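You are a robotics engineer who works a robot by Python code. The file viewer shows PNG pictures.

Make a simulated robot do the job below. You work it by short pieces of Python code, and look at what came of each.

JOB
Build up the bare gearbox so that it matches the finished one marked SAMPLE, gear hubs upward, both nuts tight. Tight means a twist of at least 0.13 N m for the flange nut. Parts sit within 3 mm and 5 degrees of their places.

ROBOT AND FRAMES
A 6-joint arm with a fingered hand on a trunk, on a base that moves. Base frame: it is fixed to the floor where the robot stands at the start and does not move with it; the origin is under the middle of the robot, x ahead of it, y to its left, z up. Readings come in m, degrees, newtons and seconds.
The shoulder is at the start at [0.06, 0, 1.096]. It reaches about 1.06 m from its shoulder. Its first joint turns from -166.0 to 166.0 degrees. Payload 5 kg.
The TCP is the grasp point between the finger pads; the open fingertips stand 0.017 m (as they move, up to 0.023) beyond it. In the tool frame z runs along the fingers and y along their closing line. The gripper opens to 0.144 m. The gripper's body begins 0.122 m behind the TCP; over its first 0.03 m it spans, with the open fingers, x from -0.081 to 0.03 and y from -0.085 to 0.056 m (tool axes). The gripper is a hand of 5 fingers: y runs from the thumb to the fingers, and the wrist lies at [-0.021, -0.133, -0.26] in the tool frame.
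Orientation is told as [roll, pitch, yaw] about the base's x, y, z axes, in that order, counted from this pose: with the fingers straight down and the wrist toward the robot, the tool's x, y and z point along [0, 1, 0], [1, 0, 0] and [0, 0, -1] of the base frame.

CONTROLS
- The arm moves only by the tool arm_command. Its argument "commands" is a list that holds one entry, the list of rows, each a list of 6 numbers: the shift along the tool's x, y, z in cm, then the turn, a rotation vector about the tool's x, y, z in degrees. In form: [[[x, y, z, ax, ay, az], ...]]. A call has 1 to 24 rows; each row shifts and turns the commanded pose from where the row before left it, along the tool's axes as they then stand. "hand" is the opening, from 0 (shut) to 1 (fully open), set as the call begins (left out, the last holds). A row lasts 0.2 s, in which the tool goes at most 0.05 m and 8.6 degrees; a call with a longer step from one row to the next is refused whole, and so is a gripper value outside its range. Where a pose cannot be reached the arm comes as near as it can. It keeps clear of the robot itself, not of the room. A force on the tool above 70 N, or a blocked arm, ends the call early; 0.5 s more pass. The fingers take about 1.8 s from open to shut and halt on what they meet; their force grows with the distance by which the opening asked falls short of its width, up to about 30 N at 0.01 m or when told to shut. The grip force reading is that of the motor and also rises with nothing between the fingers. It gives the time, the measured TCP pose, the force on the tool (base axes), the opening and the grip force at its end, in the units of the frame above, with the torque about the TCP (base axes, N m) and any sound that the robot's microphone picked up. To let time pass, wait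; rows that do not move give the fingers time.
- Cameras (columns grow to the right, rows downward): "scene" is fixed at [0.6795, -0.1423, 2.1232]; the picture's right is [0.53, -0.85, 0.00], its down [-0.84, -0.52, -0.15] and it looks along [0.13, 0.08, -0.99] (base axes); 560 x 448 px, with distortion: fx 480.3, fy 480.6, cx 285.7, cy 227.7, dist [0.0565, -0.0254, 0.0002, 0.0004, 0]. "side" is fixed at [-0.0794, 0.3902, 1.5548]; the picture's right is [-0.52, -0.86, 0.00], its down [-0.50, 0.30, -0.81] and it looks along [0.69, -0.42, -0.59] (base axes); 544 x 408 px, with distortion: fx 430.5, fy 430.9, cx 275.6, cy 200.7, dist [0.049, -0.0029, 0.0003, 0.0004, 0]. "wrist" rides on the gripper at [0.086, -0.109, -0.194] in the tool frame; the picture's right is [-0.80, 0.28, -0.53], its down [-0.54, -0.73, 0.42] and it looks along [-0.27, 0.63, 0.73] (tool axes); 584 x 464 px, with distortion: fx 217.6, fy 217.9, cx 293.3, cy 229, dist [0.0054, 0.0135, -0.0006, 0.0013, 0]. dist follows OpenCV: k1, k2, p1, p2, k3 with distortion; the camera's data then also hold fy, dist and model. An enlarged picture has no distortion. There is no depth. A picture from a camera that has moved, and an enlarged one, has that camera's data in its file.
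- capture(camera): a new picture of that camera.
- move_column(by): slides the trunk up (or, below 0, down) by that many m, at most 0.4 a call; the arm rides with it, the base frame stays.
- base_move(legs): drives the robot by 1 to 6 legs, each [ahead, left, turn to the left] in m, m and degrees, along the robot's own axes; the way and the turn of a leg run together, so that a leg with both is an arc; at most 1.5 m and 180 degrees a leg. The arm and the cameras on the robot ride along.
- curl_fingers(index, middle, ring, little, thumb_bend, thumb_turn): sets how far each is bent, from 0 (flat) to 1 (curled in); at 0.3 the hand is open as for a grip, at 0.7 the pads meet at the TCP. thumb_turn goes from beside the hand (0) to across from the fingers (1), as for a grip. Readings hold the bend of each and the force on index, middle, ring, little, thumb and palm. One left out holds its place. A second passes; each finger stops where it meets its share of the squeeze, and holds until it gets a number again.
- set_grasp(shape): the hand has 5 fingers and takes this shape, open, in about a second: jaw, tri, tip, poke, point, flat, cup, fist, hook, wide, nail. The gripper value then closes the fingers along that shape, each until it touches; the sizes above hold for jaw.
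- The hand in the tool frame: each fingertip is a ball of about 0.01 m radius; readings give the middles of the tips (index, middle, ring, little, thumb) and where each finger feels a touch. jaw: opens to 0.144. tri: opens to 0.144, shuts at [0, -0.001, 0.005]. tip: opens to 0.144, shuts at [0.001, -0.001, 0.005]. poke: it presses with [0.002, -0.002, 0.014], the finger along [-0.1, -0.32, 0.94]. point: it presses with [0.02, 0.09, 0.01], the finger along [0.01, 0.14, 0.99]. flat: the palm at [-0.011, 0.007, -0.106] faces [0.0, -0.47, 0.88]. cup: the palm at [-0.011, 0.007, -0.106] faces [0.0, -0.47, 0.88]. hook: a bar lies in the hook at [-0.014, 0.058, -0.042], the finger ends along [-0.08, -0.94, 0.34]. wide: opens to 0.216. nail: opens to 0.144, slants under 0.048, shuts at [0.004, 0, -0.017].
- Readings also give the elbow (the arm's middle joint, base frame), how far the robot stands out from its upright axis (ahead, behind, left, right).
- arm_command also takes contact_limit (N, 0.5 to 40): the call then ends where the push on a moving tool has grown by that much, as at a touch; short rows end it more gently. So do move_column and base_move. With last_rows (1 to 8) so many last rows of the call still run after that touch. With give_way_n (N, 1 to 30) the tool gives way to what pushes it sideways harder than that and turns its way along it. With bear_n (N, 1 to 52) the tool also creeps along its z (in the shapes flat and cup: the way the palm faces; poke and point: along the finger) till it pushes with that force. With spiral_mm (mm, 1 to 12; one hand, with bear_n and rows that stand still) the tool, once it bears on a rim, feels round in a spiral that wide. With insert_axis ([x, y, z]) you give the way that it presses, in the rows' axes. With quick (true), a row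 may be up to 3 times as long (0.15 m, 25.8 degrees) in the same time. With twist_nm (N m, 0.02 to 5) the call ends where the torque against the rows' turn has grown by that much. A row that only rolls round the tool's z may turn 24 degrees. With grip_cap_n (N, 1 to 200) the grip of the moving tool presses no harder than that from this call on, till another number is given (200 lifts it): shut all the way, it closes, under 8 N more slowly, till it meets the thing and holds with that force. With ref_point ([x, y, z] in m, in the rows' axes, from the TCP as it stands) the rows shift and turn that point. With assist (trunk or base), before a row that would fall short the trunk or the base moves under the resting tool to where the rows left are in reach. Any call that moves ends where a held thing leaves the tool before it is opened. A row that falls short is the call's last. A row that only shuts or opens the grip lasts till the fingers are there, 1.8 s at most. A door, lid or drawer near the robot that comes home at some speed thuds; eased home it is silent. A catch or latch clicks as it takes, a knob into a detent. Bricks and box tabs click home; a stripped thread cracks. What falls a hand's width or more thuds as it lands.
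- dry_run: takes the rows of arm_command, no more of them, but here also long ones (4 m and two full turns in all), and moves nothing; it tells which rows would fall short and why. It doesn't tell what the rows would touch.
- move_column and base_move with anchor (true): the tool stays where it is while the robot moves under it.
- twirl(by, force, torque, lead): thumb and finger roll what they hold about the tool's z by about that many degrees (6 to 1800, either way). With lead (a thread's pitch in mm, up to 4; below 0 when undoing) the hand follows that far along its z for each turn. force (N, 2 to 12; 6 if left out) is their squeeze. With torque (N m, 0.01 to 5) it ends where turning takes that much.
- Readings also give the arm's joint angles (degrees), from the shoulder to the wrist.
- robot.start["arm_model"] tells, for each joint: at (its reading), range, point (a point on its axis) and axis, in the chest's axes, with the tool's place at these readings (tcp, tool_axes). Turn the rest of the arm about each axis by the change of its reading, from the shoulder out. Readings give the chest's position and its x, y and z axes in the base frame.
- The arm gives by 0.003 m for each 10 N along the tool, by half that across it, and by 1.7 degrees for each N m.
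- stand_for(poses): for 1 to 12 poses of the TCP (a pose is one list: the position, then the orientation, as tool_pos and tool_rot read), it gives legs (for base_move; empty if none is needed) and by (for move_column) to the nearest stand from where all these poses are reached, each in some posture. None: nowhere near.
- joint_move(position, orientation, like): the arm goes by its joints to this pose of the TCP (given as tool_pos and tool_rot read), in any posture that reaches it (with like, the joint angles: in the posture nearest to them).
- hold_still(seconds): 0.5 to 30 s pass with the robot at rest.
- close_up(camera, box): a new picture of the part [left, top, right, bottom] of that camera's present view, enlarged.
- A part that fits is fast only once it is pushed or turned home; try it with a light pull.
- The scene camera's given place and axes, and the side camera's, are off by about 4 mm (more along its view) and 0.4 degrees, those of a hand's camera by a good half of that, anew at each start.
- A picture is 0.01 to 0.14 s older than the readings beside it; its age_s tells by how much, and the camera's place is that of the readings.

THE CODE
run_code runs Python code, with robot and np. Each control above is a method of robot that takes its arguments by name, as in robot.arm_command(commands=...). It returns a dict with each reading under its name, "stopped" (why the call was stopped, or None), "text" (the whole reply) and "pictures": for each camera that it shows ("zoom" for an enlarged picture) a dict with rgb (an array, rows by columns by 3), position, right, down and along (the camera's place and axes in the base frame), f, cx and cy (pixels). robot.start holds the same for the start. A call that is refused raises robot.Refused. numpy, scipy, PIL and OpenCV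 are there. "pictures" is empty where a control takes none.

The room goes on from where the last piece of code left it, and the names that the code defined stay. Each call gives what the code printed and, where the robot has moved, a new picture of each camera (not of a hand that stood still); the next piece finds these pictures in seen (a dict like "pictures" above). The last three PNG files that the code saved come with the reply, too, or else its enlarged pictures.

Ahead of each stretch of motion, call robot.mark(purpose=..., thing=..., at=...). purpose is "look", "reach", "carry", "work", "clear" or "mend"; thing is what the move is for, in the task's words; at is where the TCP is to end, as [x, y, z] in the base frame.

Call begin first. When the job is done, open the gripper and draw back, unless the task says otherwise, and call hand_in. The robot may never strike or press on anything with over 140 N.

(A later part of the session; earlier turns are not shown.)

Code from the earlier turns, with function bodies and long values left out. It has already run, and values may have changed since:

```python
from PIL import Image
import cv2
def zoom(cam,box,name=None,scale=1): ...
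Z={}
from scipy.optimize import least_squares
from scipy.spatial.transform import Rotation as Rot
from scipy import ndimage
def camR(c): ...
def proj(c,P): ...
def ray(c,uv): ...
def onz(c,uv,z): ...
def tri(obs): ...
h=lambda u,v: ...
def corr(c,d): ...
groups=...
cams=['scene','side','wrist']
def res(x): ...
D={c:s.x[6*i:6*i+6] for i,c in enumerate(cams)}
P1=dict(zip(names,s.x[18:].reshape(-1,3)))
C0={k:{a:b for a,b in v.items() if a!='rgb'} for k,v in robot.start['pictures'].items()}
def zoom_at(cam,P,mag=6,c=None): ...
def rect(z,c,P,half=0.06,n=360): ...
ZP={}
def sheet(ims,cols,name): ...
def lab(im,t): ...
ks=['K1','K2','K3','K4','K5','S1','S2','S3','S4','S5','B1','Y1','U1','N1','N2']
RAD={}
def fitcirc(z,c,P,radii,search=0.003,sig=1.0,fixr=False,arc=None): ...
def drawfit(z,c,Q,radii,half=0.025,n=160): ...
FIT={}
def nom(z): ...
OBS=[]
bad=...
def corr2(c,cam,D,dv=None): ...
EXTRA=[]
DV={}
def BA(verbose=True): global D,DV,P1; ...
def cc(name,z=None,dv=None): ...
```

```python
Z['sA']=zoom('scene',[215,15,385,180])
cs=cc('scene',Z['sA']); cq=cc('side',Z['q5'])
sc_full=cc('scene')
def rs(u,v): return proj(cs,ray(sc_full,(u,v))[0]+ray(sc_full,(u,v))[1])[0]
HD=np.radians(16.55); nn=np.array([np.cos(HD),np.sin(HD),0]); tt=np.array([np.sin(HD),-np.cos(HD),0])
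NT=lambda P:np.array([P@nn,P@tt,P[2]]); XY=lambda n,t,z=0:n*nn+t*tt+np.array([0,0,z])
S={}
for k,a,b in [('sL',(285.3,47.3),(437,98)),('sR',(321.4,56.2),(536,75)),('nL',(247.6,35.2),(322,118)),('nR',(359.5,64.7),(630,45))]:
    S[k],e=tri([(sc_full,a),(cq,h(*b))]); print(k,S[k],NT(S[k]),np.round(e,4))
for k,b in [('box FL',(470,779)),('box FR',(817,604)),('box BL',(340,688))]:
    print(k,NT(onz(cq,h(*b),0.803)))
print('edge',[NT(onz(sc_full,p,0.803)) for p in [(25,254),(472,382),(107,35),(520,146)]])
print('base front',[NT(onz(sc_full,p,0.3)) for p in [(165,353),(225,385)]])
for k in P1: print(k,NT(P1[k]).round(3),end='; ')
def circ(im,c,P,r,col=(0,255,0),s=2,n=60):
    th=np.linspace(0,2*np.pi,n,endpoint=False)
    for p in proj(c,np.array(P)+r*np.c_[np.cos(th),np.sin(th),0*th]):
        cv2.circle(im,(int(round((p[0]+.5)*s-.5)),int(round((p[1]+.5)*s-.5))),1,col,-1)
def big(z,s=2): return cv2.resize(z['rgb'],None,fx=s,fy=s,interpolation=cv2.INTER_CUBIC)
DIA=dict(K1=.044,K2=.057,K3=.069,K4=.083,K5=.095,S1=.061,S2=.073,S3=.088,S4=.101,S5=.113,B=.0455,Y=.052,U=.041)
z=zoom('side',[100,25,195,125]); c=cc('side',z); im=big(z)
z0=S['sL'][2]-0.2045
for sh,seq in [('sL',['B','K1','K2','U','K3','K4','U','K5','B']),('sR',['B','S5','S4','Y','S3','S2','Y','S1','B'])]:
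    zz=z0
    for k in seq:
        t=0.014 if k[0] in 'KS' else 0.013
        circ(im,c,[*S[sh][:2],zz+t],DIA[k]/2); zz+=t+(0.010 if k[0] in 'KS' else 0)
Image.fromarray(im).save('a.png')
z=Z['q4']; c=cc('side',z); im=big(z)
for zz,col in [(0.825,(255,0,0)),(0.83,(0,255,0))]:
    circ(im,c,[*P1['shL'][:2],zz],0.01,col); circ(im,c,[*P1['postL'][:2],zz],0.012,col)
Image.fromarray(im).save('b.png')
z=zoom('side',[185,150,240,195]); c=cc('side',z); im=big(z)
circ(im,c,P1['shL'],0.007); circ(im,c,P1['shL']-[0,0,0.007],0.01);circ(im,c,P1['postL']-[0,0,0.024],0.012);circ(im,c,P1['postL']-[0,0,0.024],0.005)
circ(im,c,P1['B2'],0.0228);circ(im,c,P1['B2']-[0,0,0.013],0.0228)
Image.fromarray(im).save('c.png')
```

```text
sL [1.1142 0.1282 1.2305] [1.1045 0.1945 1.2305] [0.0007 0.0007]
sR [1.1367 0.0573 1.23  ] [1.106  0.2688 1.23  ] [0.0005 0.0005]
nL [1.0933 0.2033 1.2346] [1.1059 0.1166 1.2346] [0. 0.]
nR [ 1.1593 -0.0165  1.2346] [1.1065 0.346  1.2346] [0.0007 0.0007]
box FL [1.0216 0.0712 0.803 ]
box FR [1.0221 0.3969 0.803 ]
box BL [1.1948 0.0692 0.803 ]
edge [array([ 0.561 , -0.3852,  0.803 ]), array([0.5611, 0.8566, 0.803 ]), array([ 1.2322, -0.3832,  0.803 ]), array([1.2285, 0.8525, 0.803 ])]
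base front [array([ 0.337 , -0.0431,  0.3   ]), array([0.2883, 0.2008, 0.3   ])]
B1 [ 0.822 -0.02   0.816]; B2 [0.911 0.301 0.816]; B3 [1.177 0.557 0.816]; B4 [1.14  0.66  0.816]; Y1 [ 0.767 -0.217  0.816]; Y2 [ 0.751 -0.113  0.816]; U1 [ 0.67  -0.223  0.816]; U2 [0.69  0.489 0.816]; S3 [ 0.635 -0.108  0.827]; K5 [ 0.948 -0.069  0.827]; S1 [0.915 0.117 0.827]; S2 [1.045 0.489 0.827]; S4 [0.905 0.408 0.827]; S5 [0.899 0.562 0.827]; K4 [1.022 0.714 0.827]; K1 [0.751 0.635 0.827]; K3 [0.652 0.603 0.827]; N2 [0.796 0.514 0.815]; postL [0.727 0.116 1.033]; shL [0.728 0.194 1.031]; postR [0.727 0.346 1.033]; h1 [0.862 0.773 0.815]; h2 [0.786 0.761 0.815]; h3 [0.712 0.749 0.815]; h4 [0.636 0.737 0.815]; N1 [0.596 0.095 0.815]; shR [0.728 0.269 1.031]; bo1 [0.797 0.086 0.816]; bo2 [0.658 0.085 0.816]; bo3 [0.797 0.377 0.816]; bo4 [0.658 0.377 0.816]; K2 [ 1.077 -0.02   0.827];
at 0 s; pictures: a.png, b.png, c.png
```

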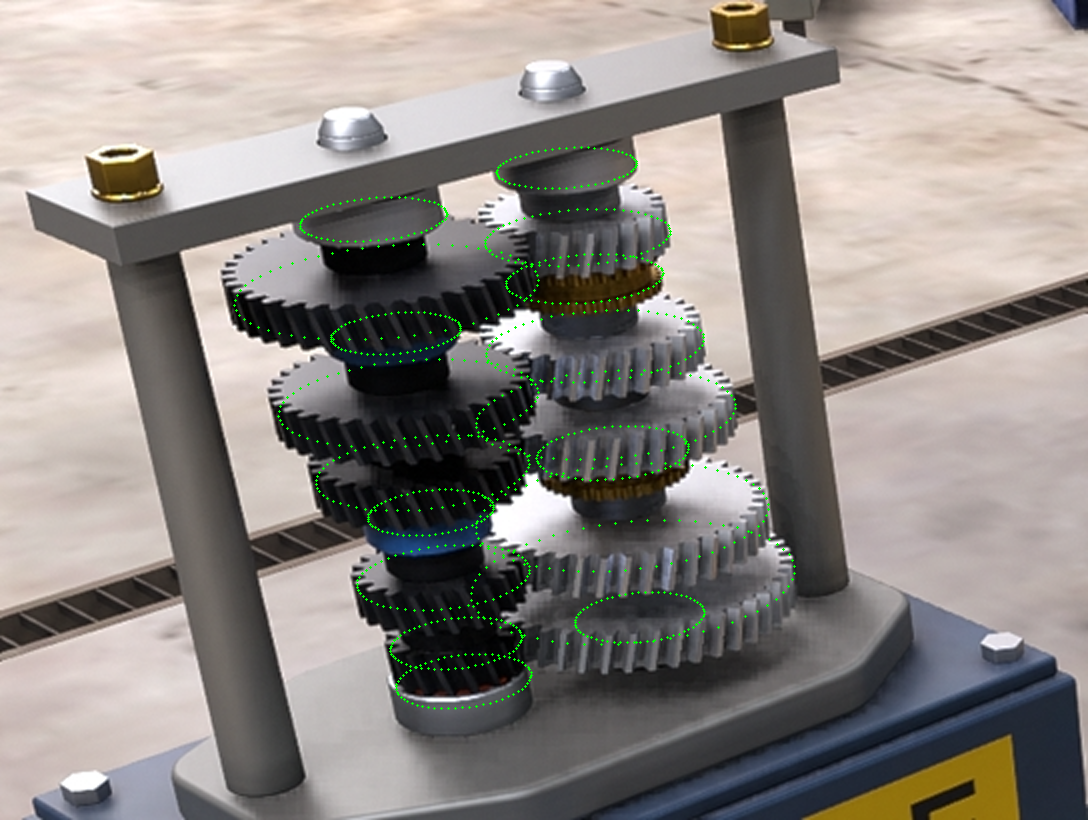

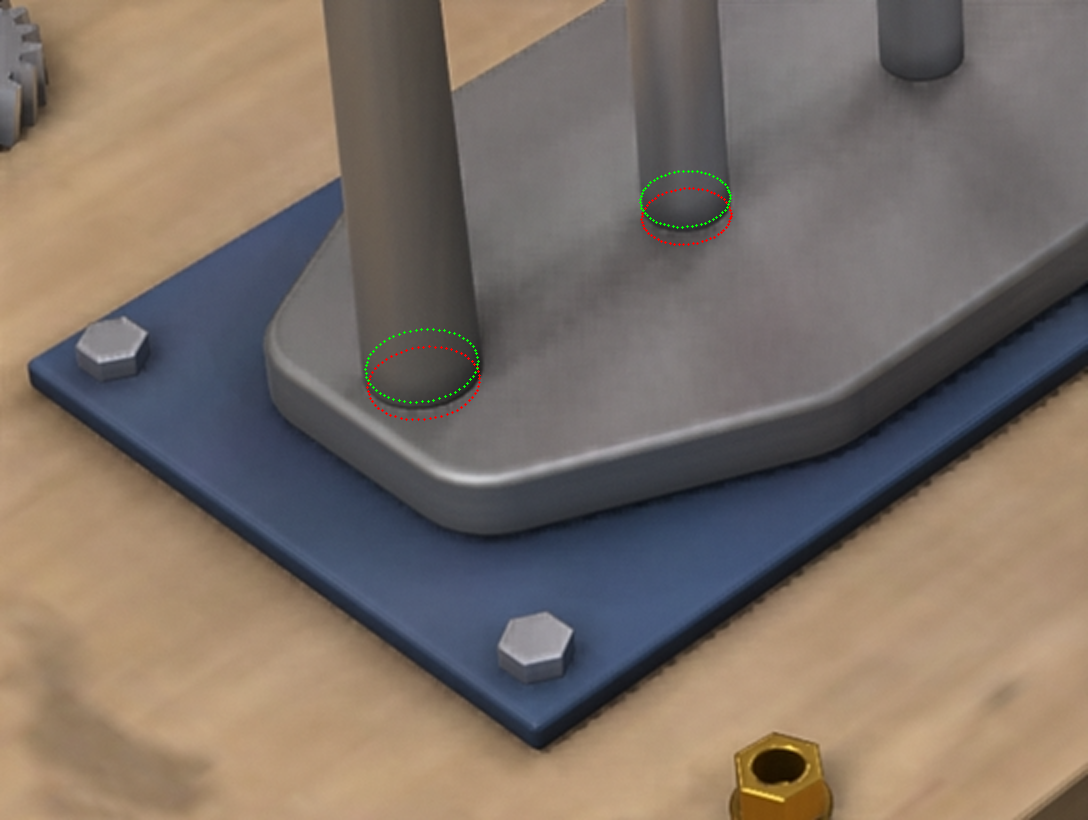

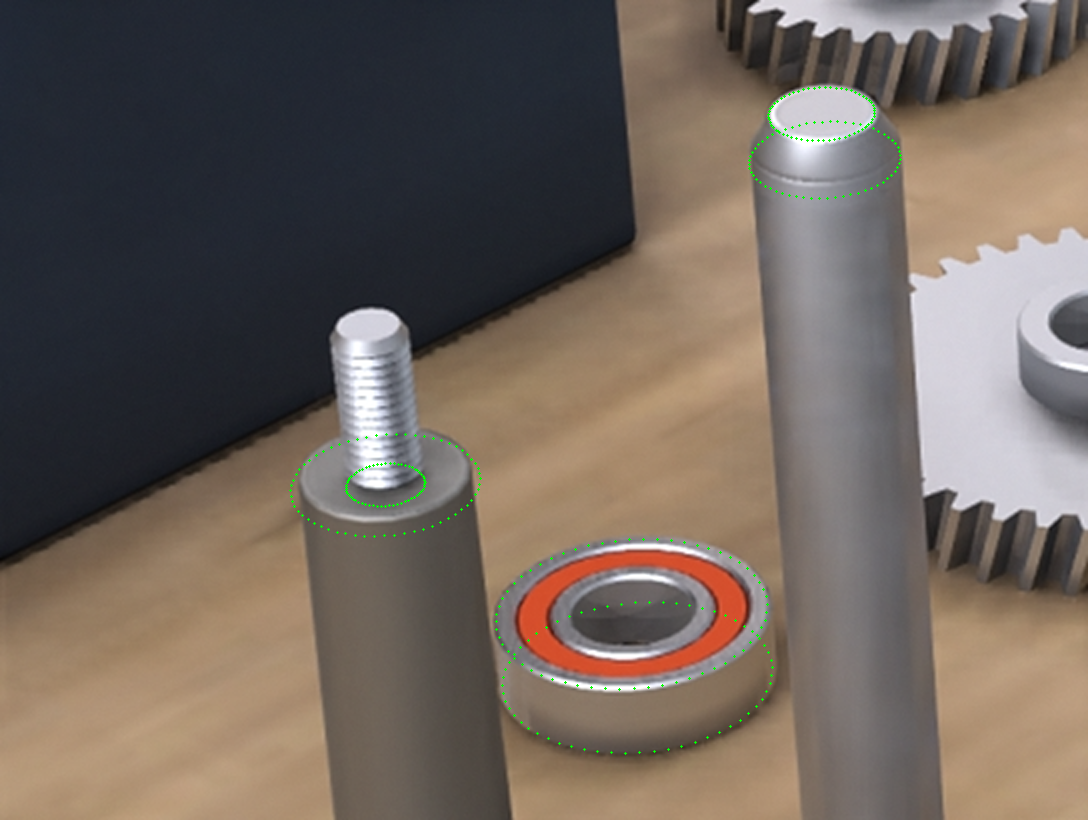

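```python
AM=robot.start['arm_model']; JI=[0,1,3,4,5,6]
AX=np.array(AM['axis']); PT=np.array(AM['point']); Q0=np.array(AM['at']); RG=np.array(AM['range'])
R00=np.array([[0,1,0],[1,0,0],[0,0,-1]],float).T
def Rrpy(rpy): return Rot.from_euler('xyz',rpy,degrees=True).as_matrix()@R00
def rpyR(R): return Rot.from_matrix(R@R00.T).as_euler('xyz',degrees=True)
def Ryaw(y): return Rrpy([0,0,y])
def rodr(a,t):
    a=a/np.linalg.norm(a); K=np.array([[0,-a[2],a[1]],[a[2],0,-a[0]],[-a[1],a[0],0]]); return np.eye(3)+np.sin(t)*K+(1-np.cos(t))*K@K
def fk(q,ch=(np.zeros(3),np.eye(3))):
    R=ch[1].copy(); p=np.array(ch[0],float); pts=[]; axs=[]
    for j in JI:
        pts.append(R@PT[j]+p); axs.append(R@AX[j])
        Rj=rodr(AX[j],np.radians(q[j]-Q0[j])); p=p+R@(PT[j]-Rj@PT[j]); R=R@Rj
    return R@np.array(AM['tcp'])+p,R@np.array(AM['tool_axes']).T,np.array(pts),np.array(axs)
def ik(P,R,ch,q):
    q=np.array(q,float)
    for it in range(60):
        p,Rc,pts,axs=fk(q,ch); e=np.r_[P-p,0.2*Rot.from_matrix(R@Rc.T).as_rotvec()]
        if np.linalg.norm(e)<1e-4: break
        J=np.r_[np.cross(axs,p-pts).T,0.2*axs.T]
        dq=J.T@np.linalg.solve(J@J.T+1e-4*np.eye(6),e); dq*=min(1,0.3/np.abs(dq).max())
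        q[JI]=np.clip(q[JI]+np.degrees(dq),RG[JI,0],RG[JI,1])
    return q,np.linalg.norm(e),pts
def chest(n,t,hd,z): return (XY(n,t,z),Rot.from_euler('z',hd,degrees=True).as_matrix())
H0=16.55
ch=chest(0.27,0.33,H0,1.14)
qs=np.array([0,10,0,100,0,50,0.])
q,e,_=ik(P1['shL']+[0,0,0.03],Ryaw(H0),ch,[0,-6,0,106,13,80,-160]); print(q,e)
q,e,_=ik(P1['shL']+[0,0,0.03],Ryaw(H0),ch,[0,-6,0,106,13,80,-30]); print(q,e); qn=q
for k in ['shL','shR','B1','B2','B3','B4','K1','K2','K3','K4','K5','S1','S2','S3','S4','S5','Y1','Y2','U1','U2','N1','N2','h2']:
    P=P1[k].copy(); P[2]=0.826 if P[2]<1 else 0.935
    sh=ch[0]+ch[1]@[0.06,0,0]; az=np.degrees(np.arctan2(*(P-sh)[1::-1]))
    q,e,pts_=ik(P,Ryaw(az),ch,qn); q2,e2,_=ik(np.r_[P[:2],1.08],Ryaw(az),ch,q)
    print(k,round(az),q.round(0),round(e,4),'elbow',NT(pts_[2]).round(2),'| high',q2.round(0),round(e2,4))
```

```text
[-23.3975 -21.0018   0.     139.8312 -37.6393  34.3875  35.8469] 2.634188411663442e-05
[-23.3866 -21.0062   0.     139.8316 -37.6106  34.3825  35.8133] 2.377518247860235e-05
shL 35 [ -15.   -5.    0.  147. -104.   -3.  103.] 0.0089 elbow [0.34 0.33 1.5 ] | high [ -14.  -22.    0.  138. -164.  -32.  172.] 0.0199
shR 25 [ -4.  -9.   0. 147.  69.   3. -74.] 0.0461 elbow [0.32 0.33 1.5 ] | high [ -4. -26.   0. 141.  -3.  33. -17.] 0.0
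B1 52 [-33.  33.   0. 116. -14.  -7.  15.] 0.0001 elbow [0.52 0.21 1.42] | high [-33.   8.   0. 109.  -4.  31. -13.] 0.0001
B2 19 [ -0.  31.   0. 120. -10.  -9.  13.] 0.0001 elbow [0.54 0.33 1.42] | high [ -0.   4.   0. 113.  -4.  30. -13.] 0.0
B3 2 [ 17.  73.   0.  39.  -7.  35. -12.] 0.0 elbow [0.66 0.43 1.21] | high [ 17.  69.   0.  12. -19.  73. -22.] 0.0013
B4 -6 [ 24.  72.   0.  40.  -7.  35. -12.] 0.0001 elbow [0.65 0.47 1.21] | high [ 24.  69.   0.  12. -19.  74. -22.] 0.0004
K1 -19 [ 39.  25.   0. 131.  -5. -15.  10.] 0.0 elbow [0.47 0.45 1.44] | high [ 39.  -5.   0. 123.  -3.  29. -14.] 0.0
K2 42 [-23.  61.   0.  63.  -2.  23. -10.] 0.0 elbow [0.63 0.2  1.28] | high [-23.  46.   0.  53. -12.  52. -16.] 0.0
K3 -24 [ 45.  16.   0. 147.  -1. -24.   9.] 0.005 elbow [0.43 0.43 1.47] | high [ 45. -22.   0. 138.  -3.  32. -17.] 0.0
K4 -12 [ 31.  55.   0.  73.   0.  17. -10.] 0.0 elbow [0.6  0.49 1.31] | high [ 31.  38.   0.  65. -10.  47. -15.] 0.0
K5 49 [-31.  47.   0.  88.   7.   9. -13.] 0.0001 elbow [0.58 0.18 1.35] | high [-31.  28.   0.  80.  -8.  40. -14.] 0.0
S1 37 [-17.  35.   0. 112. -20.  -5.  21.] 0.0001 elbow [0.55 0.26 1.41] | high [-17.  10.   0. 105.  -5.  32. -13.] 0.0
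S2 4 [ 15.  47.   0.  89.   7.   9. -13.] 0.0001 elbow [0.61 0.4  1.35] | high [ 15.  28.   0.  81.  -8.  40. -14.] 0.0
S3 72 [-52.  26.   0. 129.  -6. -14.  10.] 0.0 elbow [0.45 0.18 1.44] | high [-52.  -3.   0. 121.  -3.  30. -14.] 0.0
S4 9 [ 11.  31.   0. 120. -10.  -9.  12.] 0.0 elbow [0.54 0.37 1.42] | high [ 11.   4.   0. 113.  -4.  30. -13.] 0.0
S5 -6 [ 25.  34.   0. 114. -17.  -6.  18.] 0.0001 elbow [0.54 0.43 1.41] | high [ 25.   9.   0. 106.  -5.  32. -13.] 0.0
Y1 68 [ -49.   43.    0.   96. -158.   -4.  159.] 0.0001 elbow [0.51 0.13 1.37] | high [ -49.   22.    0.   89. -164.  -36.  172.] 0.0354
Y2 63 [-44.  33.   0. 115. -16.  -6.  17.] 0.0001 elbow [0.49 0.17 1.41] | high [-44.   9.   0. 107.  -5.  32. -13.] 0.0
U1 75 [-56.  37.   0. 107. -45.  -2.  45.] 0.0001 elbow [0.47 0.13 1.4 ] | high [-56.  14.   0. 100.  -5.  33. -13.] 0.0
U2 -7 [ 29.  13.   0. 147.  -1. -26.  10.] 0.0669 elbow [0.43 0.39 1.48] | high [ 29. -28.   0. 142.  -3.  34. -18.] 0.0
N1 58 [-36.   5.   0. 147.  -2. -26.  10.] 0.168 elbow [0.39 0.29 1.49] | high [-36. -36.   0. 147.  -3.  38. -20.] 0.0001
N2 -5 [ 25.  23.   0. 134.  -4. -17.   9.] 0.0 elbow [0.49 0.4  1.45] | high [ 25.  -8.   0. 126.  -3.  30. -15.] 0.0001
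h2 -27 [ 46.  35.   0. 111. -22.  -4.  22.] 0.0001 elbow [0.49 0.5  1.41] | high [ 46.  11.   0. 104.  -5.  32. -13.] 0.0
at 0 s; pictures: none, as the robot has not moved
```

```python
zoom('side',[300,100,544,408],'a.png',1.5); zoom('scene',[0,300,260,448],'b.png',1.5)
# hand and arm as spheres
def handpts(w=0.07):
    L=[]
    def seg(a,b,r,n=4):
        for s in np.linspace(0,1,n): L.append([*(np.array(a)*(1-s)+np.array(b)*s),r])
    y=w/2+0.01
    for x in(0.009,-0.016):
        seg([x,y,0.008],[x,y*0.6+0.045,-0.045],0.011); seg([x,y*0.6+0.045,-0.045],[x,0.04,-0.095],0.013)
    for x in(-0.039,-0.061): seg([x,0.083,-0.02],[x,0.04,-0.095],0.012)
    seg([0,-y,0.008],[0,-y*0.5-0.035,-0.06],0.012); seg([0,-y*0.5-0.035,-0.06],[0,-0.045,-0.125],0.024)
    for x in(0.012,-0.025,-0.062): seg([x,0.03,-0.112],[x,-0.055,-0.165],0.02)
    seg([-0.021,-0.07,-0.18],[-0.021,-0.133,-0.26],0.05)
    seg([0.03,-0.1,-0.2],[0.086,-0.109,-0.2],0.03,3)
    return np.array(L)
def clear_env(X,skip_table=True):
    """least gap of spheres X to posts, shafts (with full stacks) and sample"""
    N=np.c_[X[:,:3]@nn,X[:,:3]@tt,X[:,2]]; r=X[:,3]; out={}
    def cyl(n,t,R,top):
        dr=np.hypot(N[:,0]-n,N[:,1]-t)-R; dz=N[:,2]-top
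        return np.where((dr>0)&(dz>0),np.hypot(dr,dz),np.maximum(dr,dz))-r
    def box(lo,hi):
        d=np.maximum(np.array(lo)-N,N-np.array(hi)); return np.linalg.norm(np.maximum(d,0),axis=1)+np.minimum(d.max(1),0)-r
    out['gb']=min(cyl(0.7275,t,R,top).min() for t,R,top in[(0.116,0.012,1.034),(0.194,0.011,1.034),(0.269,0.011,1.034),(0.346,0.012,1.034),(0.194,0.048,0.99),(0.269,0.04,0.99),(0.269,0.057,0.89)])
    out['sample']=min(box([1.02,0.068,0],[1.196,0.398,1.02]).min(),box([1.05,0.095,0],[1.165,0.368,1.24]).min())
    return out
def spheres(P,R,pts,w=0.07):
    Hh=handpts(w); X=np.c_[Hh[:,:3]@R.T+P,Hh[:,3]]
    if pts is None: return X
    A=[np.r_[pts[2]*(1-s)+pts[4]*s,0.055] for s in np.linspace(0,1,10)]+[np.r_[pts[1]*(1-s)+pts[2]*s,0.065] for s in np.linspace(0,1,6)]
    return np.vstack([X,A])
def dia(k): return DIA.get(k,DIA.get(k[0],0.04))
def scan(n,t,z,ks,show=True):
    ch=chest(n-0.06,t,H0,z); sh=XY(n,t,z)
    for k in ks:
        P=P1[k].copy(); P[2]=0.826 if P[2]<1 else 0.935
        az=np.degrees(np.arctan2(*(P-sh)[1::-1])); s=''
        for rel in(-60,-40,-20,0,20,40,60):
            q,e,pp=ik(P,Ryaw(az+rel),ch,[H0-az,20,0,100,np.sign(rel)*30,40,-rel*1.5])
            c=clear_env(spheres(P,Ryaw(az+rel),pp,dia(k)+0.02))
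            s+=' | %4d: '%(az+rel)+('   --------------  ' if e>0.002 else 'e%3d w%3d r%4d c%3d'%(q[3],q[5],q[4],1000*min(c.values())))
        print('%-4s'%k,s)
ALL=['shL','shR','B1','B2','B3','B4','K1','K2','K3','K4','K5','S1','S2','S3','S4','S5','Y1','Y2','U1','U2','N1','N2','h2']
scan(0.32,0.32,1.0,ALL)
```

```text
shL   |  -26: e128 w 70 r -62 c-21 |   -6: e134 w 53 r -55 c-20 |   13: e137 w 37 r -37 c-20 |   33: e137 w 30 r  -2 c-20 |   53: e134 w 40 r  23 c-20 |   73: e128 w 56 r  27 c-20 |   93: e121 w 71 r  22 c-23
shR   |  -36: e130 w 71 r -62 c-18 |  -16: e136 w 54 r -55 c-16 |    3: e139 w 38 r -37 c-12 |   23: e139 w 31 r  -2 c-12 |   43: e136 w 41 r  23 c-12 |   63: e131 w 56 r  27 c-16 |   83: e123 w 72 r  22 c-36
B1    |   -9: e103 w 58 r -63 c 69 |   10: e110 w 40 r -62 c 54 |   30: e114 w 22 r -50 c 31 |   50: e114 w 13 r   4 c  2 |   70: e110 w 26 r  39 c  1 |   90: e103 w 44 r  38 c 10 |  110: e 94 w 62 r  29 c-15
B2    |  -41: e106 w 58 r -63 c 35 |  -21: e113 w 39 r -63 c 22 |   -1: e117 w 21 r -52 c 10 |   18: e117 w 12 r   5 c 12 |   38: e113 w 25 r  41 c -2 |   58: e106 w 43 r  39 c -5 |   78: e 97 w 61 r  29 c  4
B3    |  -58:    --------------   |  -38:    --------------   |  -18: e 26 w 59 r -32 c -3 |    1: e 27 w 54 r -13 c 17 |   21:    --------------   |   41:    --------------   |   61:    --------------  
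B4    |  -65:    --------------   |  -45:    --------------   |  -25: e 27 w 58 r -32 c 64 |   -5: e 28 w 54 r -12 c 83 |   14:    --------------   |   34:    --------------   |   54:    --------------  
K1    |  -79: e116 w 56 r -65 c 96 |  -59: e123 w 38 r -66 c108 |  -39: e127 w 20 r -58 c112 |  -19: e127 w  9 r   9 c113 |    0: e124 w 24 r  47 c142 |   20: e117 w 42 r  43 c187 |   40: e109 w 59 r  32 c235
K2    |  -19: e 31 w 83 r -60 c-22 |    0: e 51 w 58 r -49 c -5 |   20: e 59 w 42 r -33 c  1 |   40: e 59 w 37 r  -7 c-12 |   60: e 52 w 47 r  10 c-34 |   80: e 34 w 68 r  13 c-44 |  100:    --------------  
K3    |  -83: e133 w 56 r -66 c 84 |  -63: e140 w 39 r -69 c 93 |  -43: e143 w 19 r -63 c 89 |  -23: e143 w  8 r  17 c116 |   -3: e140 w 24 r  53 c160 |   16: e134 w 42 r  46 c208 |   36: e126 w 57 r  35 c197
K4    |  -72: e 46 w 76 r -59 c 97 |  -52: e 61 w 55 r -50 c128 |  -32: e 67 w 38 r -34 c147 |  -12: e 68 w 33 r  -6 c164 |    7: e 61 w 43 r  14 c190 |   27: e 48 w 62 r  17 c183 |   47:    --------------  
K5    |  -11: e 71 w 67 r -60 c 40 |    8: e 81 w 47 r -53 c 53 |   28: e 86 w 31 r -38 c 68 |   48: e 86 w 24 r  -2 c 55 |   68: e 81 w 34 r  22 c 58 |   88: e 72 w 52 r  25 c 43 |  108: e 57 w 73 r  19 c 17
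S1    |  -24: e 98 w 59 r -62 c 29 |   -4: e106 w 41 r -60 c 16 |   15: e110 w 23 r -48 c 11 |   35: e110 w 15 r   2 c -5 |   55: e106 w 27 r  36 c -9 |   75: e 99 w 45 r  36 c -1 |   95: e 89 w 63 r  27 c 18
S2    |  -56: e 69 w 68 r -60 c-38 |  -36: e 79 w 48 r -53 c-28 |  -16: e 84 w 31 r -37 c-10 |    3: e 84 w 25 r  -3 c 31 |   23: e 80 w 35 r  22 c 55 |   43: e 70 w 53 r  25 c 34 |   63: e 55 w 74 r  18 c 14
S3    |   10: e117 w 56 r -65 c131 |   30: e124 w 38 r -66 c145 |   50: e128 w 20 r -58 c144 |   70: e128 w  9 r  10 c126 |   90: e124 w 24 r  48 c 85 |  110: e118 w 42 r  43 c 57 |  130: e109 w 59 r  32 c 58
S4    |  -52: e105 w 58 r -63 c 44 |  -32: e113 w 39 r -62 c 28 |  -12: e117 w 21 r -52 c 11 |    7: e117 w 12 r   5 c 17 |   27: e113 w 25 r  41 c 12 |   47: e106 w 43 r  39 c 10 |   67: e 97 w 61 r  29 c  3
S5    |  -66: e 98 w 59 r -62 c 37 |  -46: e106 w 41 r -60 c 68 |  -26: e110 w 23 r -48 c 87 |   -6: e110 w 15 r   2 c 98 |   13: e106 w 27 r  37 c 99 |   33: e 99 w 45 r  36 c120 |   53: e 89 w 63 r  27 c102
Y1    |    6: e 82 w 63 r -61 c225 |   26: e 90 w 44 r -56 c202 |   46: e 95 w 27 r -41 c170 |   66: e 95 w 20 r   0 c137 |   86: e 91 w 31 r  28 c113 |  106: e 83 w 49 r  30 c100 |  126: e 71 w 69 r  22 c 95
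Y2    |    1: e102 w 58 r -63 c133 |   21: e109 w 40 r -61 c132 |   41: e113 w 22 r -50 c116 |   61: e113 w 13 r   3 c 75 |   81: e109 w 26 r  39 c 47 |  101: e102 w 44 r  37 c 42 |  121: e 93 w 62 r  28 c 54
U1    |   13: e 94 w 60 r -62 c245 |   33: e102 w 41 r -59 c246 |   53: e106 w 24 r -46 c211 |   73: e106 w 16 r   1 c173 |   93: e102 w 28 r  34 c144 |  113: e 95 w 45 r  34 c129 |  133: e 85 w 64 r  26 c127
U2    |  -68: e138 w 56 r -66 c -6 |  -48: e144 w 39 r -69 c-31 |  -28:    --------------   |   -8:    --------------   |   11: e145 w 25 r  53 c101 |   31: e138 w 43 r  46 c 92 |   51: e131 w 58 r  35 c 71
N1    |   -4: e146 w 58 r -66 c 15 |   15:    --------------   |   35:    --------------   |   55:    --------------   |   75:    --------------   |   95: e146 w 45 r  45 c 19 |  115: e139 w 59 r  34 c  9
N2    |  -65: e120 w 56 r -65 c  8 |  -45: e127 w 38 r -67 c 16 |  -25: e130 w 19 r -59 c 12 |   -5: e131 w  9 r  11 c  4 |   14: e127 w 24 r  49 c 43 |   34: e121 w 42 r  44 c 92 |   54: e112 w 58 r  33 c131
h2    |  -86: e 95 w 60 r -62 c183 |  -66: e103 w 41 r -59 c195 |  -46: e107 w 24 r -46 c219 |  -26: e107 w 16 r   2 c238 |   -6: e103 w 27 r  35 c250 |   13: e 96 w 45 r  35 c283 |   33: e 86 w 64 r  26 c285
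at 0 s; pictures: a.png, b.png
```

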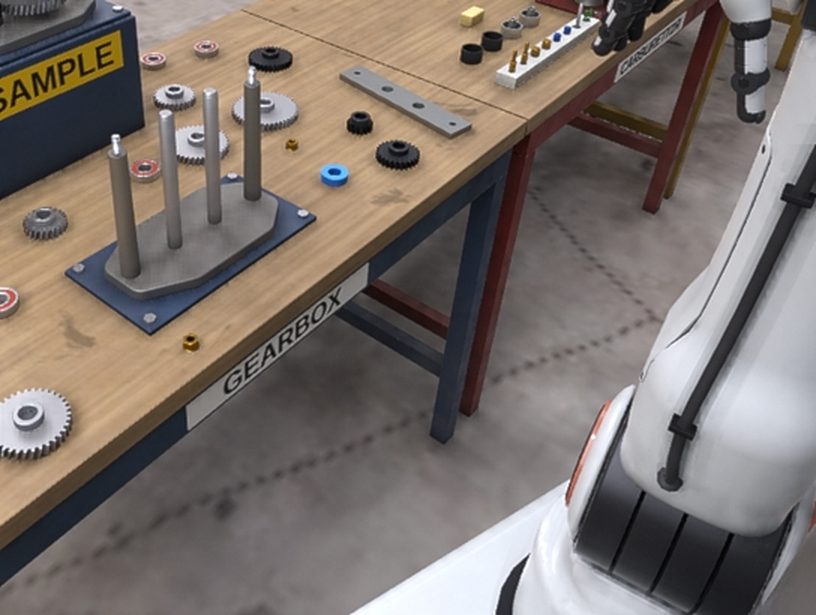

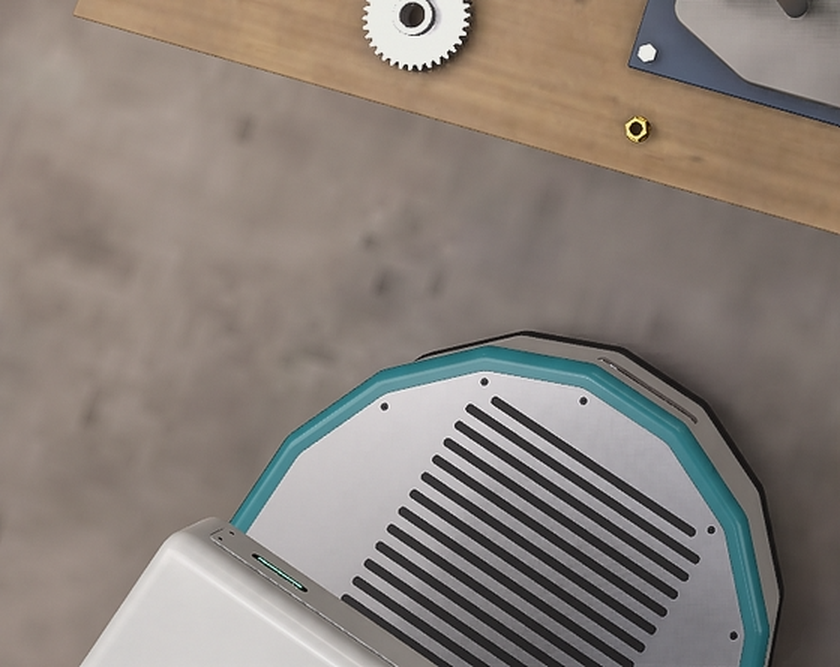

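```python
print('column front',[onz(sc_full,p,z).round(3) for p in [(68,461),(66,415)] for z in (0.6,0.85)])
KEYS=['clock','tool_pos','tool_rot','ft_force','moment','gripper_width','gripper_force','finger forces','joint angles','chest position']
LOG=[]
def show(r,keys=None,full=False):
    global last
    last=r; LOG.append({k:v for k,v in r.items() if k!='pictures'})
    if full: print(r['text']); return r
    extra=[l for l in r['text'].split('\n') if l.split(':')[0] not in robot.start.keys()]
    print(' | '.join('%s %s'%(k,np.array(r[k]).tolist()) for k in (keys or KEYS) if k in r),'| stopped',r['stopped'],extra)
    return r
tgt=XY(0.30,0.28)-[0.06,0,0]; print(tgt)
robot.mark(purpose='reach',thing='bearing',at=[0.782,0.254,0.826])
r=show(robot.base_move(legs=[[float(tgt[0]),float(tgt[1]),0]]),full=True)
r=show(robot.move_column(by=-0.085))
r=show(robot.set_grasp(shape='tri'),full=True)
```

```text
column front [array([-0.025,  0.155,  0.6  ]), array([0.09 , 0.106, 0.85 ]), array([0.072, 0.237, 0.6  ]), array([0.172, 0.175, 0.85 ])]
[ 0.3073 -0.1829  0.    ]
clock: 2.4
tool_pos: [0.6692, -0.5372, 1.1578]
tool_rot: [0.1, 0.1, 0.1]
ft_force: [-0.3, 0.3, -0.7]
moment: [0.0, 0.02, -0.01]
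gripper_width: 0.1437
gripper_force: 0.2
shape: jaw
bend: [0.3, 0.3, 0.3, 0.3, 0.3, 0.97]
finger forces: [0.0, 0.0, 0.1, 0.1, 0.0, 0.0]
fingertips: [[0.0088, 0.0802, 0.0053], [-0.0153, 0.0822, 0.0055], [-0.0389, 0.0833, 0.0], [-0.0609, 0.0801, -0.0265], [-0.0005, -0.0823, 0.0036]]
joint angles: [65.8, -6.2, 0.0, 106.2, 13.7, 79.8, -99.1]
elbow: [0.3672, -0.1829, 1.4533]
trunk travel left (down, up): [-0.505, 0.085]
robot x, y, heading: [0.304, -0.1834, 0.1]
stands out: [0.47, 0.319, 0.319, 0.443]
chest position: [0.3064, -0.1831, 1.0959]
chest axes: [[1.0, 0.0015, 0.0002], [-0.0015, 1.0, 0.0003], [-0.0002, -0.0003, 1.0]]
clock 4.0 | tool_pos [0.6687, -0.5372, 1.0731] | tool_rot [0.1, 0.1, 0.1] | ft_force [0.2, -0.6, -1.7] | moment [0.03, -0.01, 0.01] | gripper_width 0.1437 | gripper_force 0.0 | finger forces [0.1, 0.1, 0.1, 0.1, 0.0, 0.0] | joint angles [65.8, -6.1, 0.0, 106.2, 13.8, 79.9, -99.1] | chest position [0.3075, -0.1828, 1.0115] | stopped None []
clock: 4.9
tool_pos: [0.6685, -0.5372, 1.0727]
tool_rot: [0.0, 0.1, 0.0]
ft_force: [1.3, 0.9, -0.7]
moment: [-0.03, 0.02, 0.03]
gripper_width: 0.1423
gripper_force: 0.0
shape: tri
bend: [0.31, 0.3, 0.94, 0.93, 0.31, 0.97]
finger forces: [0.0, 0.1, 0.0, 0.0, 0.0, 0.0]
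fingertips: [[0.0125, 0.0812, 0.0056], [-0.0116, 0.0814, 0.0061], [-0.0364, -0.0097, -0.0759], [-0.0527, -0.0134, -0.0803], [-0.0005, -0.0823, 0.0036]]
joint angles: [65.8, -6.2, 0.0, 106.3, 13.8, 79.7, -99.1]
elbow: [0.3703, -0.1846, 1.367]
trunk travel left (down, up): [-0.42, 0.17]
robot x, y, heading: [0.3041, -0.1835, 0.1]
stands out: [0.47, 0.319, 0.319, 0.444]
chest position: [0.3075, -0.1828, 1.0115]
chest axes: [[1.0, 0.0015, -0.0001], [-0.0015, 1.0, 0.0004], [0.0001, -0.0004, 1.0]]
at 5 s; pictures: scene, wrist, side
```

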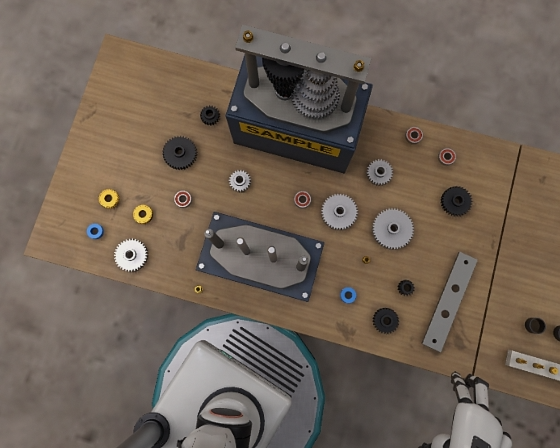

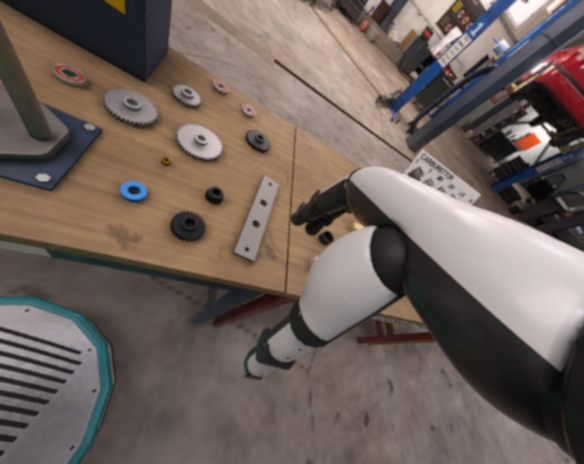

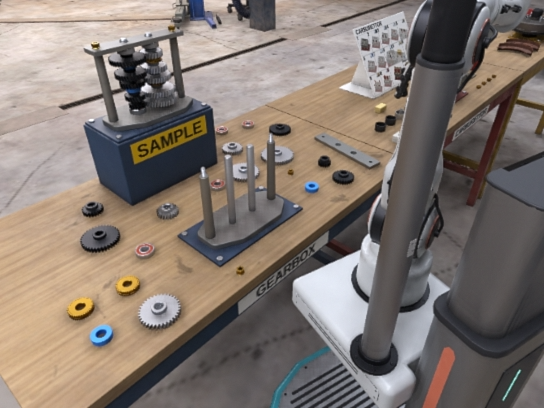

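```python
GONE=set()
wm=robot.start['pictures']['wrist']['rgb']
HM=np.zeros(wm.shape[:2],np.uint8)   # where the hand may cover the wrist picture
cv2.fillPoly(HM,[np.array([[280,205],[345,160],[400,160],[584,225],[584,464],[380,464],[330,350],[265,390],[235,375],[240,335],[285,295],[290,245]])],1)
def wristcam(r=None):
    r=r or last
    R=Rrpy(r['tool_rot']); P=np.array(r['tool_pos'])
    c=dict(C0['wrist']); c['position']=P+R@WP; c['right'],c['down'],c['along']=WR@R.T
    return c
Rs_=Rrpy(robot.start['tool_rot']); WP=Rs_.T@(C0['wrist']['position']-np.array(robot.start['tool_pos'])); WR=camR(C0['wrist'])@Rs_
print(WP,WR)
def occluded(o,P,k):
    for j in ['postL','shL','shR','postR']:
        if j==k: continue
        d=P-o; s=np.clip((P1[j][:2]-o[:2])@d[:2]/(d[:2]@d[:2]),0,1); Q=o+s*d
        if np.linalg.norm(Q[:2]-P1[j][:2])<0.012+RAD[k][-1] and Q[2]<1.045 and s<1: return True
    for s in np.linspace(0,1,40):
        n,t,z=NT(o+s*(P-o))
        if 1.01<n<1.205 and 0.06<t<0.405 and z<1.02: return True
    return False
def survey(view,maxd=0.75,only=None,skip=(),search=0.003,mask=None,name='a.png'):
    pic=robot.capture(camera='wrist')['pictures']['wrist']; c0=cc('wrist',nom(pic)); ims=[]; new=[]
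    mask=HM if mask is None else mask
    for k in (only or RAD):
        if k in GONE or k in skip: continue
        P=P1[k]; d=P-c0['position']
        if d@c0['along']<0.05 or np.linalg.norm(d)>maxd or -d[2]/np.linalg.norm(d)<0.4: continue
        u,v=proj(c0,P)[0]
        if not(20<u<564 and 20<v<444) or mask[int(v),int(u)] or occluded(c0['position'],P,k): continue
        z=zoom_at('wrist',P,mag=6 if np.linalg.norm(d)>0.25 else 4,c=c0); c=cc('wrist',z)
        Q,rr,sc=fitcirc(z,c,P,RAD[k],search=search,sig=1.5)
        ok=np.abs(np.array(rr)-RAD[k]).max()<0.0009
        print(k,((Q-P)[:2]*1000).round(1),'' if ok else 'BAD',end=' | ')
        ims.append(lab(drawfit(z,c,Q,rr,0.025 if RAD[k][-1]>0.009 else 0.015),k+('' if ok else ' x')))
        if ok: new.append((k,'wrist',view,nom(z),proj(c,Q)[0],0.6))
    print()
    if ims: sheet(ims,8,name)
    return new
new=survey('v1',maxd=0.85,search=0.005)
```

```text
[ 0.0875 -0.1069 -0.195 ] [[-0.7964  0.2825 -0.5348]
 [-0.5423 -0.7251  0.4245]
 [-0.2678  0.6281  0.7306]]
B2 [-1.5 -2.4]  | U2 [-1.5 -1.8]  | S2 [-2.5 -2.6]  | S4 [-2.1 -2.8]  | S5 [-2.5 -1.9]  | K4 [-2.9 -1.5]  | K1 [-2.2 -1.3]  | K3 [-1.8 -1.5]  | N2 [-2. -2.]  | h1 [-2.9 -0.8]  | h2 [-2.8 -0.9]  | h3 [-2.4 -0.7]  | h4 [-2.  -0.6]  | bo3 [-1.5 -2.1]  | bo4 [-1.2 -2.1]  |
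at 5 s; pictures: a.png
```

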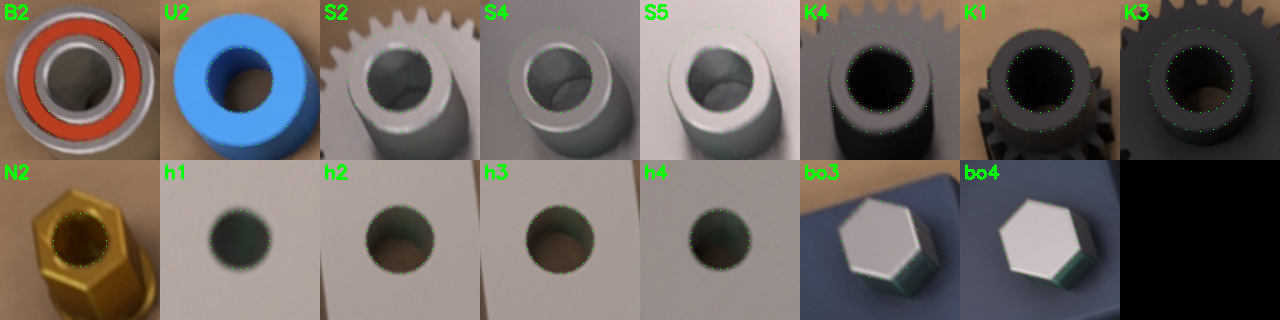

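```python
OBS+=new
BA(['B1','B2','shL','shR','K1','K2','U1','B3'])
pic=seen['wrist']; R_=Rrpy(last['tool_rot']); print(R_.T@(pic['position']-np.array(last['tool_pos'])))
from scipy.spatial.transform import Slerp
from scipy.interpolate import PchipInterpolator
CMD=[np.array([0.3615,-0.3546,1.1582])+[0.3073,-0.1829,-0.085],Ryaw(0.05)]
def cur(): return np.array(last['tool_pos']),Rrpy(last['tool_rot'])
def rows_from(poses,start):
    p,R=start; rows=[]
    for P,Rn in poses:
        rows.append([*map(float,R.T@(P-p)*100),*map(float,Rot.from_matrix(R.T@Rn).as_rotvec(degrees=True))]); p,R=P,Rn
    return rows
def smooth(W,rad):
    """polyline with rounded corners, densely sampled"""
    W=[np.array(w,float) for w in W]; out=[W[0]]
    for i in range(1,len(W)-1):
        a,b,c=W[i-1],W[i],W[i+1]; la,lc=np.linalg.norm(b-a),np.linalg.norm(c-b)
        r=rad[i-1] if np.ndim(rad) else rad
        ra=min(r,la*(0.9 if i==1 else 0.5)); rc=min(r,lc*(0.9 if i==len(W)-2 else 0.5))
        s,e=b+(a-b)/la*ra,b+(c-b)/lc*rc
        out+=[(1-u)**2*s+2*u*(1-u)*b+u*u*e for u in np.linspace(0,1,12)]
    out.append(W[-1]); out=np.array(out)
    s=np.r_[0,np.cumsum(np.linalg.norm(np.diff(out,axis=0),axis=1))]
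    return out,s
def path(W,R1,start=None,rad=0.05,step=0.042,turn=(0.0,1.0),ends=(0.012,0.01),rmax=7.5):
    p0,R0=start or CMD
    pl,s=smooth([p0]+list(W),rad); L=s[-1]
    rv=Rot.from_matrix(R1@R0.T).as_rotvec(); ang=np.degrees(np.linalg.norm(rv))
    g=np.linspace(0,L,600); u=np.clip((g/L-turn[0])/(turn[1]-turn[0]),0,1); u=0.5*u+0.5*u*u*(3-2*u)
    v=np.minimum(step,np.minimum(np.sqrt(ends[0]**2+2*0.016*g),np.sqrt(ends[1]**2+2*0.012*(L-g))))
    dt=np.maximum(np.diff(g)/(0.5*(v[1:]+v[:-1])),np.diff(u)*ang/rmax); T=np.r_[0,np.cumsum(dt)]
    n=max(1,int(np.ceil(T[-1]))); ts=np.linspace(0,T[-1],n+1)[1:]
    gs=np.interp(ts,T,g); us=np.interp(ts,T,u)
    return [(np.array([np.interp(x,s,pl[:,i]) for i in range(3)]),Rot.from_rotvec(rv*w).as_matrix()@R0) for x,w in zip(gs,us)]
def handpts(w=0.07):
    L=[]
    def seg(a,b,r,n=4):
        for s in np.linspace(0,1,n): L.append([*(np.array(a)*(1-s)+np.array(b)*s),r])
    y=w/2+0.01
    for x in(0.0125,-0.012):
        seg([x,y,0.012],[x,y*0.6+0.04,-0.045],0.011); seg([x,y*0.6+0.04,-0.045],[x,0.04,-0.1],0.013)
    for x in(-0.037,-0.058): seg([x,-0.01,-0.076],[x,0.0,-0.048],0.011,3); seg([x,0,-0.048],[x,0.03,-0.055],0.012,3); seg([x,0.03,-0.055],[x,0.04,-0.105],0.012)
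    seg([0,-y,0.01],[0,-y*0.5-0.035,-0.06],0.012); seg([0,-y*0.5-0.035,-0.075],[0,-0.05,-0.125],0.023)
    for x in(0.012,-0.025,-0.062): seg([x,0.03,-0.118],[x,-0.055,-0.165],0.02)
    seg([-0.021,-0.08,-0.19],[-0.021,-0.133,-0.26],0.05)
    seg([0.03,-0.1,-0.2],[0.086,-0.109,-0.2],0.03,3)
    return np.array(L)
def chnow(): return (np.array(last['chest position']),np.array(last['chest axes']).T)
def check(poses,w=0.07,q=None,held=None,verbose=False,ch=None):
    q=np.array(last['joint angles'] if q is None else q,float); ch=ch or chnow(); out=[]
    for P,R in poses:
        q0=q; q,e,pp=ik(P,R,ch,q); X=spheres(P,R,pp,w)
        if held:
            th=np.linspace(0,2*np.pi,16,endpoint=False); X=np.vstack([X,np.c_[np.c_[(held/2-0.007)*np.cos(th),(held/2-0.007)*np.sin(th),0*th+0.015]@R.T+P,0*th+0.007]])
        c=clear_env(X); out.append([e*1000,q[3],q[5],np.abs(q-q0).max(),c['gb']*1000,c['sample']*1000])
        if verbose: print(NT(P).round(3),rpyR(R).round(0),q.round(0),np.round(out[-1]))
    o=np.array(out)
    print('rows %d ikerr %.1f elbow %.0f..%.0f wrist>=%.0f dq<=%.0f gap gearbox %.0f (row %d) sample %.0f'%(len(o),o[:,0].max(),o[:,1].min(),o[:,1].max(),o[:,2].min(),o[:,3].max(),o[:,4].min(),o[:,4].argmin(),o[:,5].min()))
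    return q
def dry(poses,start=None):
    r=robot.dry_run(commands=[rows_from(poses[:24],start or CMD)]); print(r['text'])
ps=path([XY(0.73,0.55,1.13),XY(0.80,0.1,1.13),np.r_[P1['B1'][:2],1.06],np.r_[P1['B1'][:2],0.90]],Ryaw(25),rad=0.08,turn=(0,0.8))
check(ps,verbose=True); dry(ps)
```

```text
rms [0.31, 0.37, 0.4] worst [(('S1', 'scene', 'v0'), array([0.2, 1. ])), (('K5', 'side', 'v0'), array([ 0.9, -0.1])), (('shR', 'wrist', 'v0'), array([-0.9,  0.1])), (('K4', 'wrist', 'v1'), array([-0.1,  0.8]))]
scene [-0.81 -2.24 -0.63] [ 0.177 -0.738  0.158]
side [0.13 2.91 0.7 ] [-0.145  0.259 -0.044]
wrist [ 0.24 -0.05  0.24] [0.021 0.06  0.174]
v0 [-0.14 -0.13 -0.48] [ 0.023  0.021 -0.036]
v1 [0.15 0.11 0.48] [-0.015 -0.032  0.021]
B1 [0.7828 0.253  0.8141] moved [ 1.  -0.4 -1.9] sd [1.8 1.7 1.9]
B2 [ 0.9592 -0.03    0.8141] moved [ 0.7 -1.2 -1.9] sd [1.8 1.7 1.9]
B3 [ 1.2874 -0.2005  0.8141] moved [ 0.8 -2.1 -1.9] sd [2.2 1.9 1.9]
K1 [ 0.9007 -0.3961  0.8252] moved [-0.1 -1.7 -1.9] sd [1.8 1.7 1.9]
K2 [1.0284 0.3249 0.8252] moved [ 1.6 -0.8 -1.9] sd [2.1 1.9 1.9]
U1 [0.5803 0.4048 0.8142] moved [ 1.   0.2 -1.9] sd [1.7 1.7 1.9]
shL [0.7533 0.0207 1.0293] moved [ 0.6 -0.8 -1.5] sd [1.6 1.5 1.6]
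shR [ 0.7744 -0.0512  1.0293] moved [ 0.5 -0.9 -1.5] sd [1.6 1.5 1.6]
[ 0.0856 -0.108  -0.1934]
[0.504 0.696 1.077] [0. 0. 0.] [ 64.  -7.   0. 107.  14.  79. -97.] [  0. 107.  79.   2. 323. 538.]
[0.532 0.678 1.083] [0. 0. 1.] [ 59.  -9.   0. 108.  13.  77. -92.] [  0. 108.  77.   4. 323. 507.]
[0.565 0.656 1.091] [0. 0. 2.] [ 54. -10.   0. 108.  13.  75. -87.] [  0. 108.  75.   6. 311. 469.]
[0.598 0.635 1.099] [0. 0. 3.] [ 48. -11.   0. 108.  12.  73. -81.] [  0. 108.  73.   6. 281. 432.]
[0.632 0.613 1.107] [0. 0. 4.] [ 42. -11.   0. 107.  10.  72. -76.] [  0. 107.  72.   6. 253. 396.]
[0.665 0.592 1.115] [0. 0. 5.] [ 37. -11.   0. 105.   9.  70. -70.] [  0. 105.  70.   6. 230. 360.]
[0.696 0.566 1.122] [0. 0. 7.] [ 31. -10.   0. 104.   7.  69. -65.] [  0. 104.  69.   6. 207. 323.]
[0.72  0.535 1.127] [0. 0. 8.] [ 26. -11.   0. 103.   5.  68. -60.] [  0. 103.  68.   6. 182. 289.]
[0.736 0.498 1.13 ] [ 0.  0. 10.] [ 20. -12.   0. 104.   3.  66. -55.] [  0. 104.  66.   5. 151. 262.]
[0.744 0.458 1.13 ] [ 0.  0. 11.] [ 15. -14.   0. 106.   1.  65. -50.] [  0. 106.  65.   5. 119. 239.]
[0.751 0.418 1.13 ] [ 0.  0. 13.] [  9. -16.   0. 108.  -1.  64. -45.] [  0. 108.  64.   6.  93. 222.]
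[0.757 0.378 1.13 ] [ 0.  0. 14.] [  3. -17.   0. 109.  -4.  63. -39.] [  0. 109.  63.   6.  77. 213.]
[0.763 0.338 1.13 ] [ 0.  0. 16.] [ -3. -18.   0. 109.  -7.  62. -33.] [  0. 109.  62.   6.  74. 207.]
[0.769 0.298 1.13 ] [ 0.  0. 17.] [ -9. -18.   0. 109. -10.  61. -26.] [  0. 109.  61.   6.  76. 201.]
[0.775 0.258 1.13 ] [ 0.  0. 19.] [-16. -17.   0. 109. -14.  60. -20.] [  0. 109.  60.   6.  74. 194.]
[0.782 0.218 1.13 ] [ 0.  0. 20.] [-22. -16.   0. 108. -17.  60. -14.] [  0. 108.  60.   6.  76. 188.]
[0.788 0.178 1.13 ] [ 0.  0. 21.] [-27. -14.   0. 106. -21.  60.  -8.] [  0. 106.  60.   6.  74. 181.]
[0.794 0.138 1.127] [ 0.  0. 23.] [-33. -12.   0. 104. -24.  60.  -3.] [  0. 104.  60.   5.  74. 175.]
[0.801 0.099 1.12 ] [ 0.  0. 24.] [-38.  -9.   0. 102. -27.  59.   3.] [  0. 102.  59.   5.  66. 168.]
[0.807 0.061 1.106] [ 0.  0. 24.] [-42.  -5.   0. 101. -29.  58.   8.] [  0. 101.  58.   5.  66. 164.]
[0.814 0.027 1.086] [ 0.  0. 25.] [-45.  -2.   0. 100. -31.  56.  13.] [  0. 100.  56.   5.  79. 162.]
[ 0.819 -0.     1.056] [ 0.  0. 25.] [-48.   1.   0. 101. -33.  52.  19.] [  0. 101.  52.   6.  96. 156.]
[ 0.822 -0.015  1.019] [ 0.  0. 25.] [-49.   4.   0. 103. -35.  47.  25.] [  0. 103.  47.   6. 107. 147.]
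[ 0.822 -0.02   0.979] [ 0.  0. 25.] [-50.   6.   0. 106. -36.  42.  31.] [  0. 106.  42.   6.  99. 142.]
[ 0.822 -0.02   0.942] [ 0.  0. 25.] [-50.   8.   0. 109. -38.  36.  36.] [  0. 109.  36.   6.  81. 142.]
[ 0.822 -0.02   0.915] [ 0.  0. 25.] [-50.  10.   0. 111. -41.  33.  41.] [  0. 111.  33.   5.  64. 142.]
[ 0.822 -0.02   0.9  ] [ 0.  0. 25.] [-50.  11.   0. 112. -42.  31.  44.] [  0. 112.  31.   3.  57. 142.]
rows 27 ikerr 0.0 elbow 100..112 wrist>=31 dq<=6 gap gearbox 57 (row 26) sample 142
every row is in reach
fingertips at the last pose, as now bent (base frame): [[0.851, 0.299, 0.974], [0.862, 0.277, 0.973], [0.789, 0.217, 1.055], [0.793, 0.201, 1.059], [0.707, 0.218, 0.976]]
at 5 s; pictures: scene, wrist, side
```

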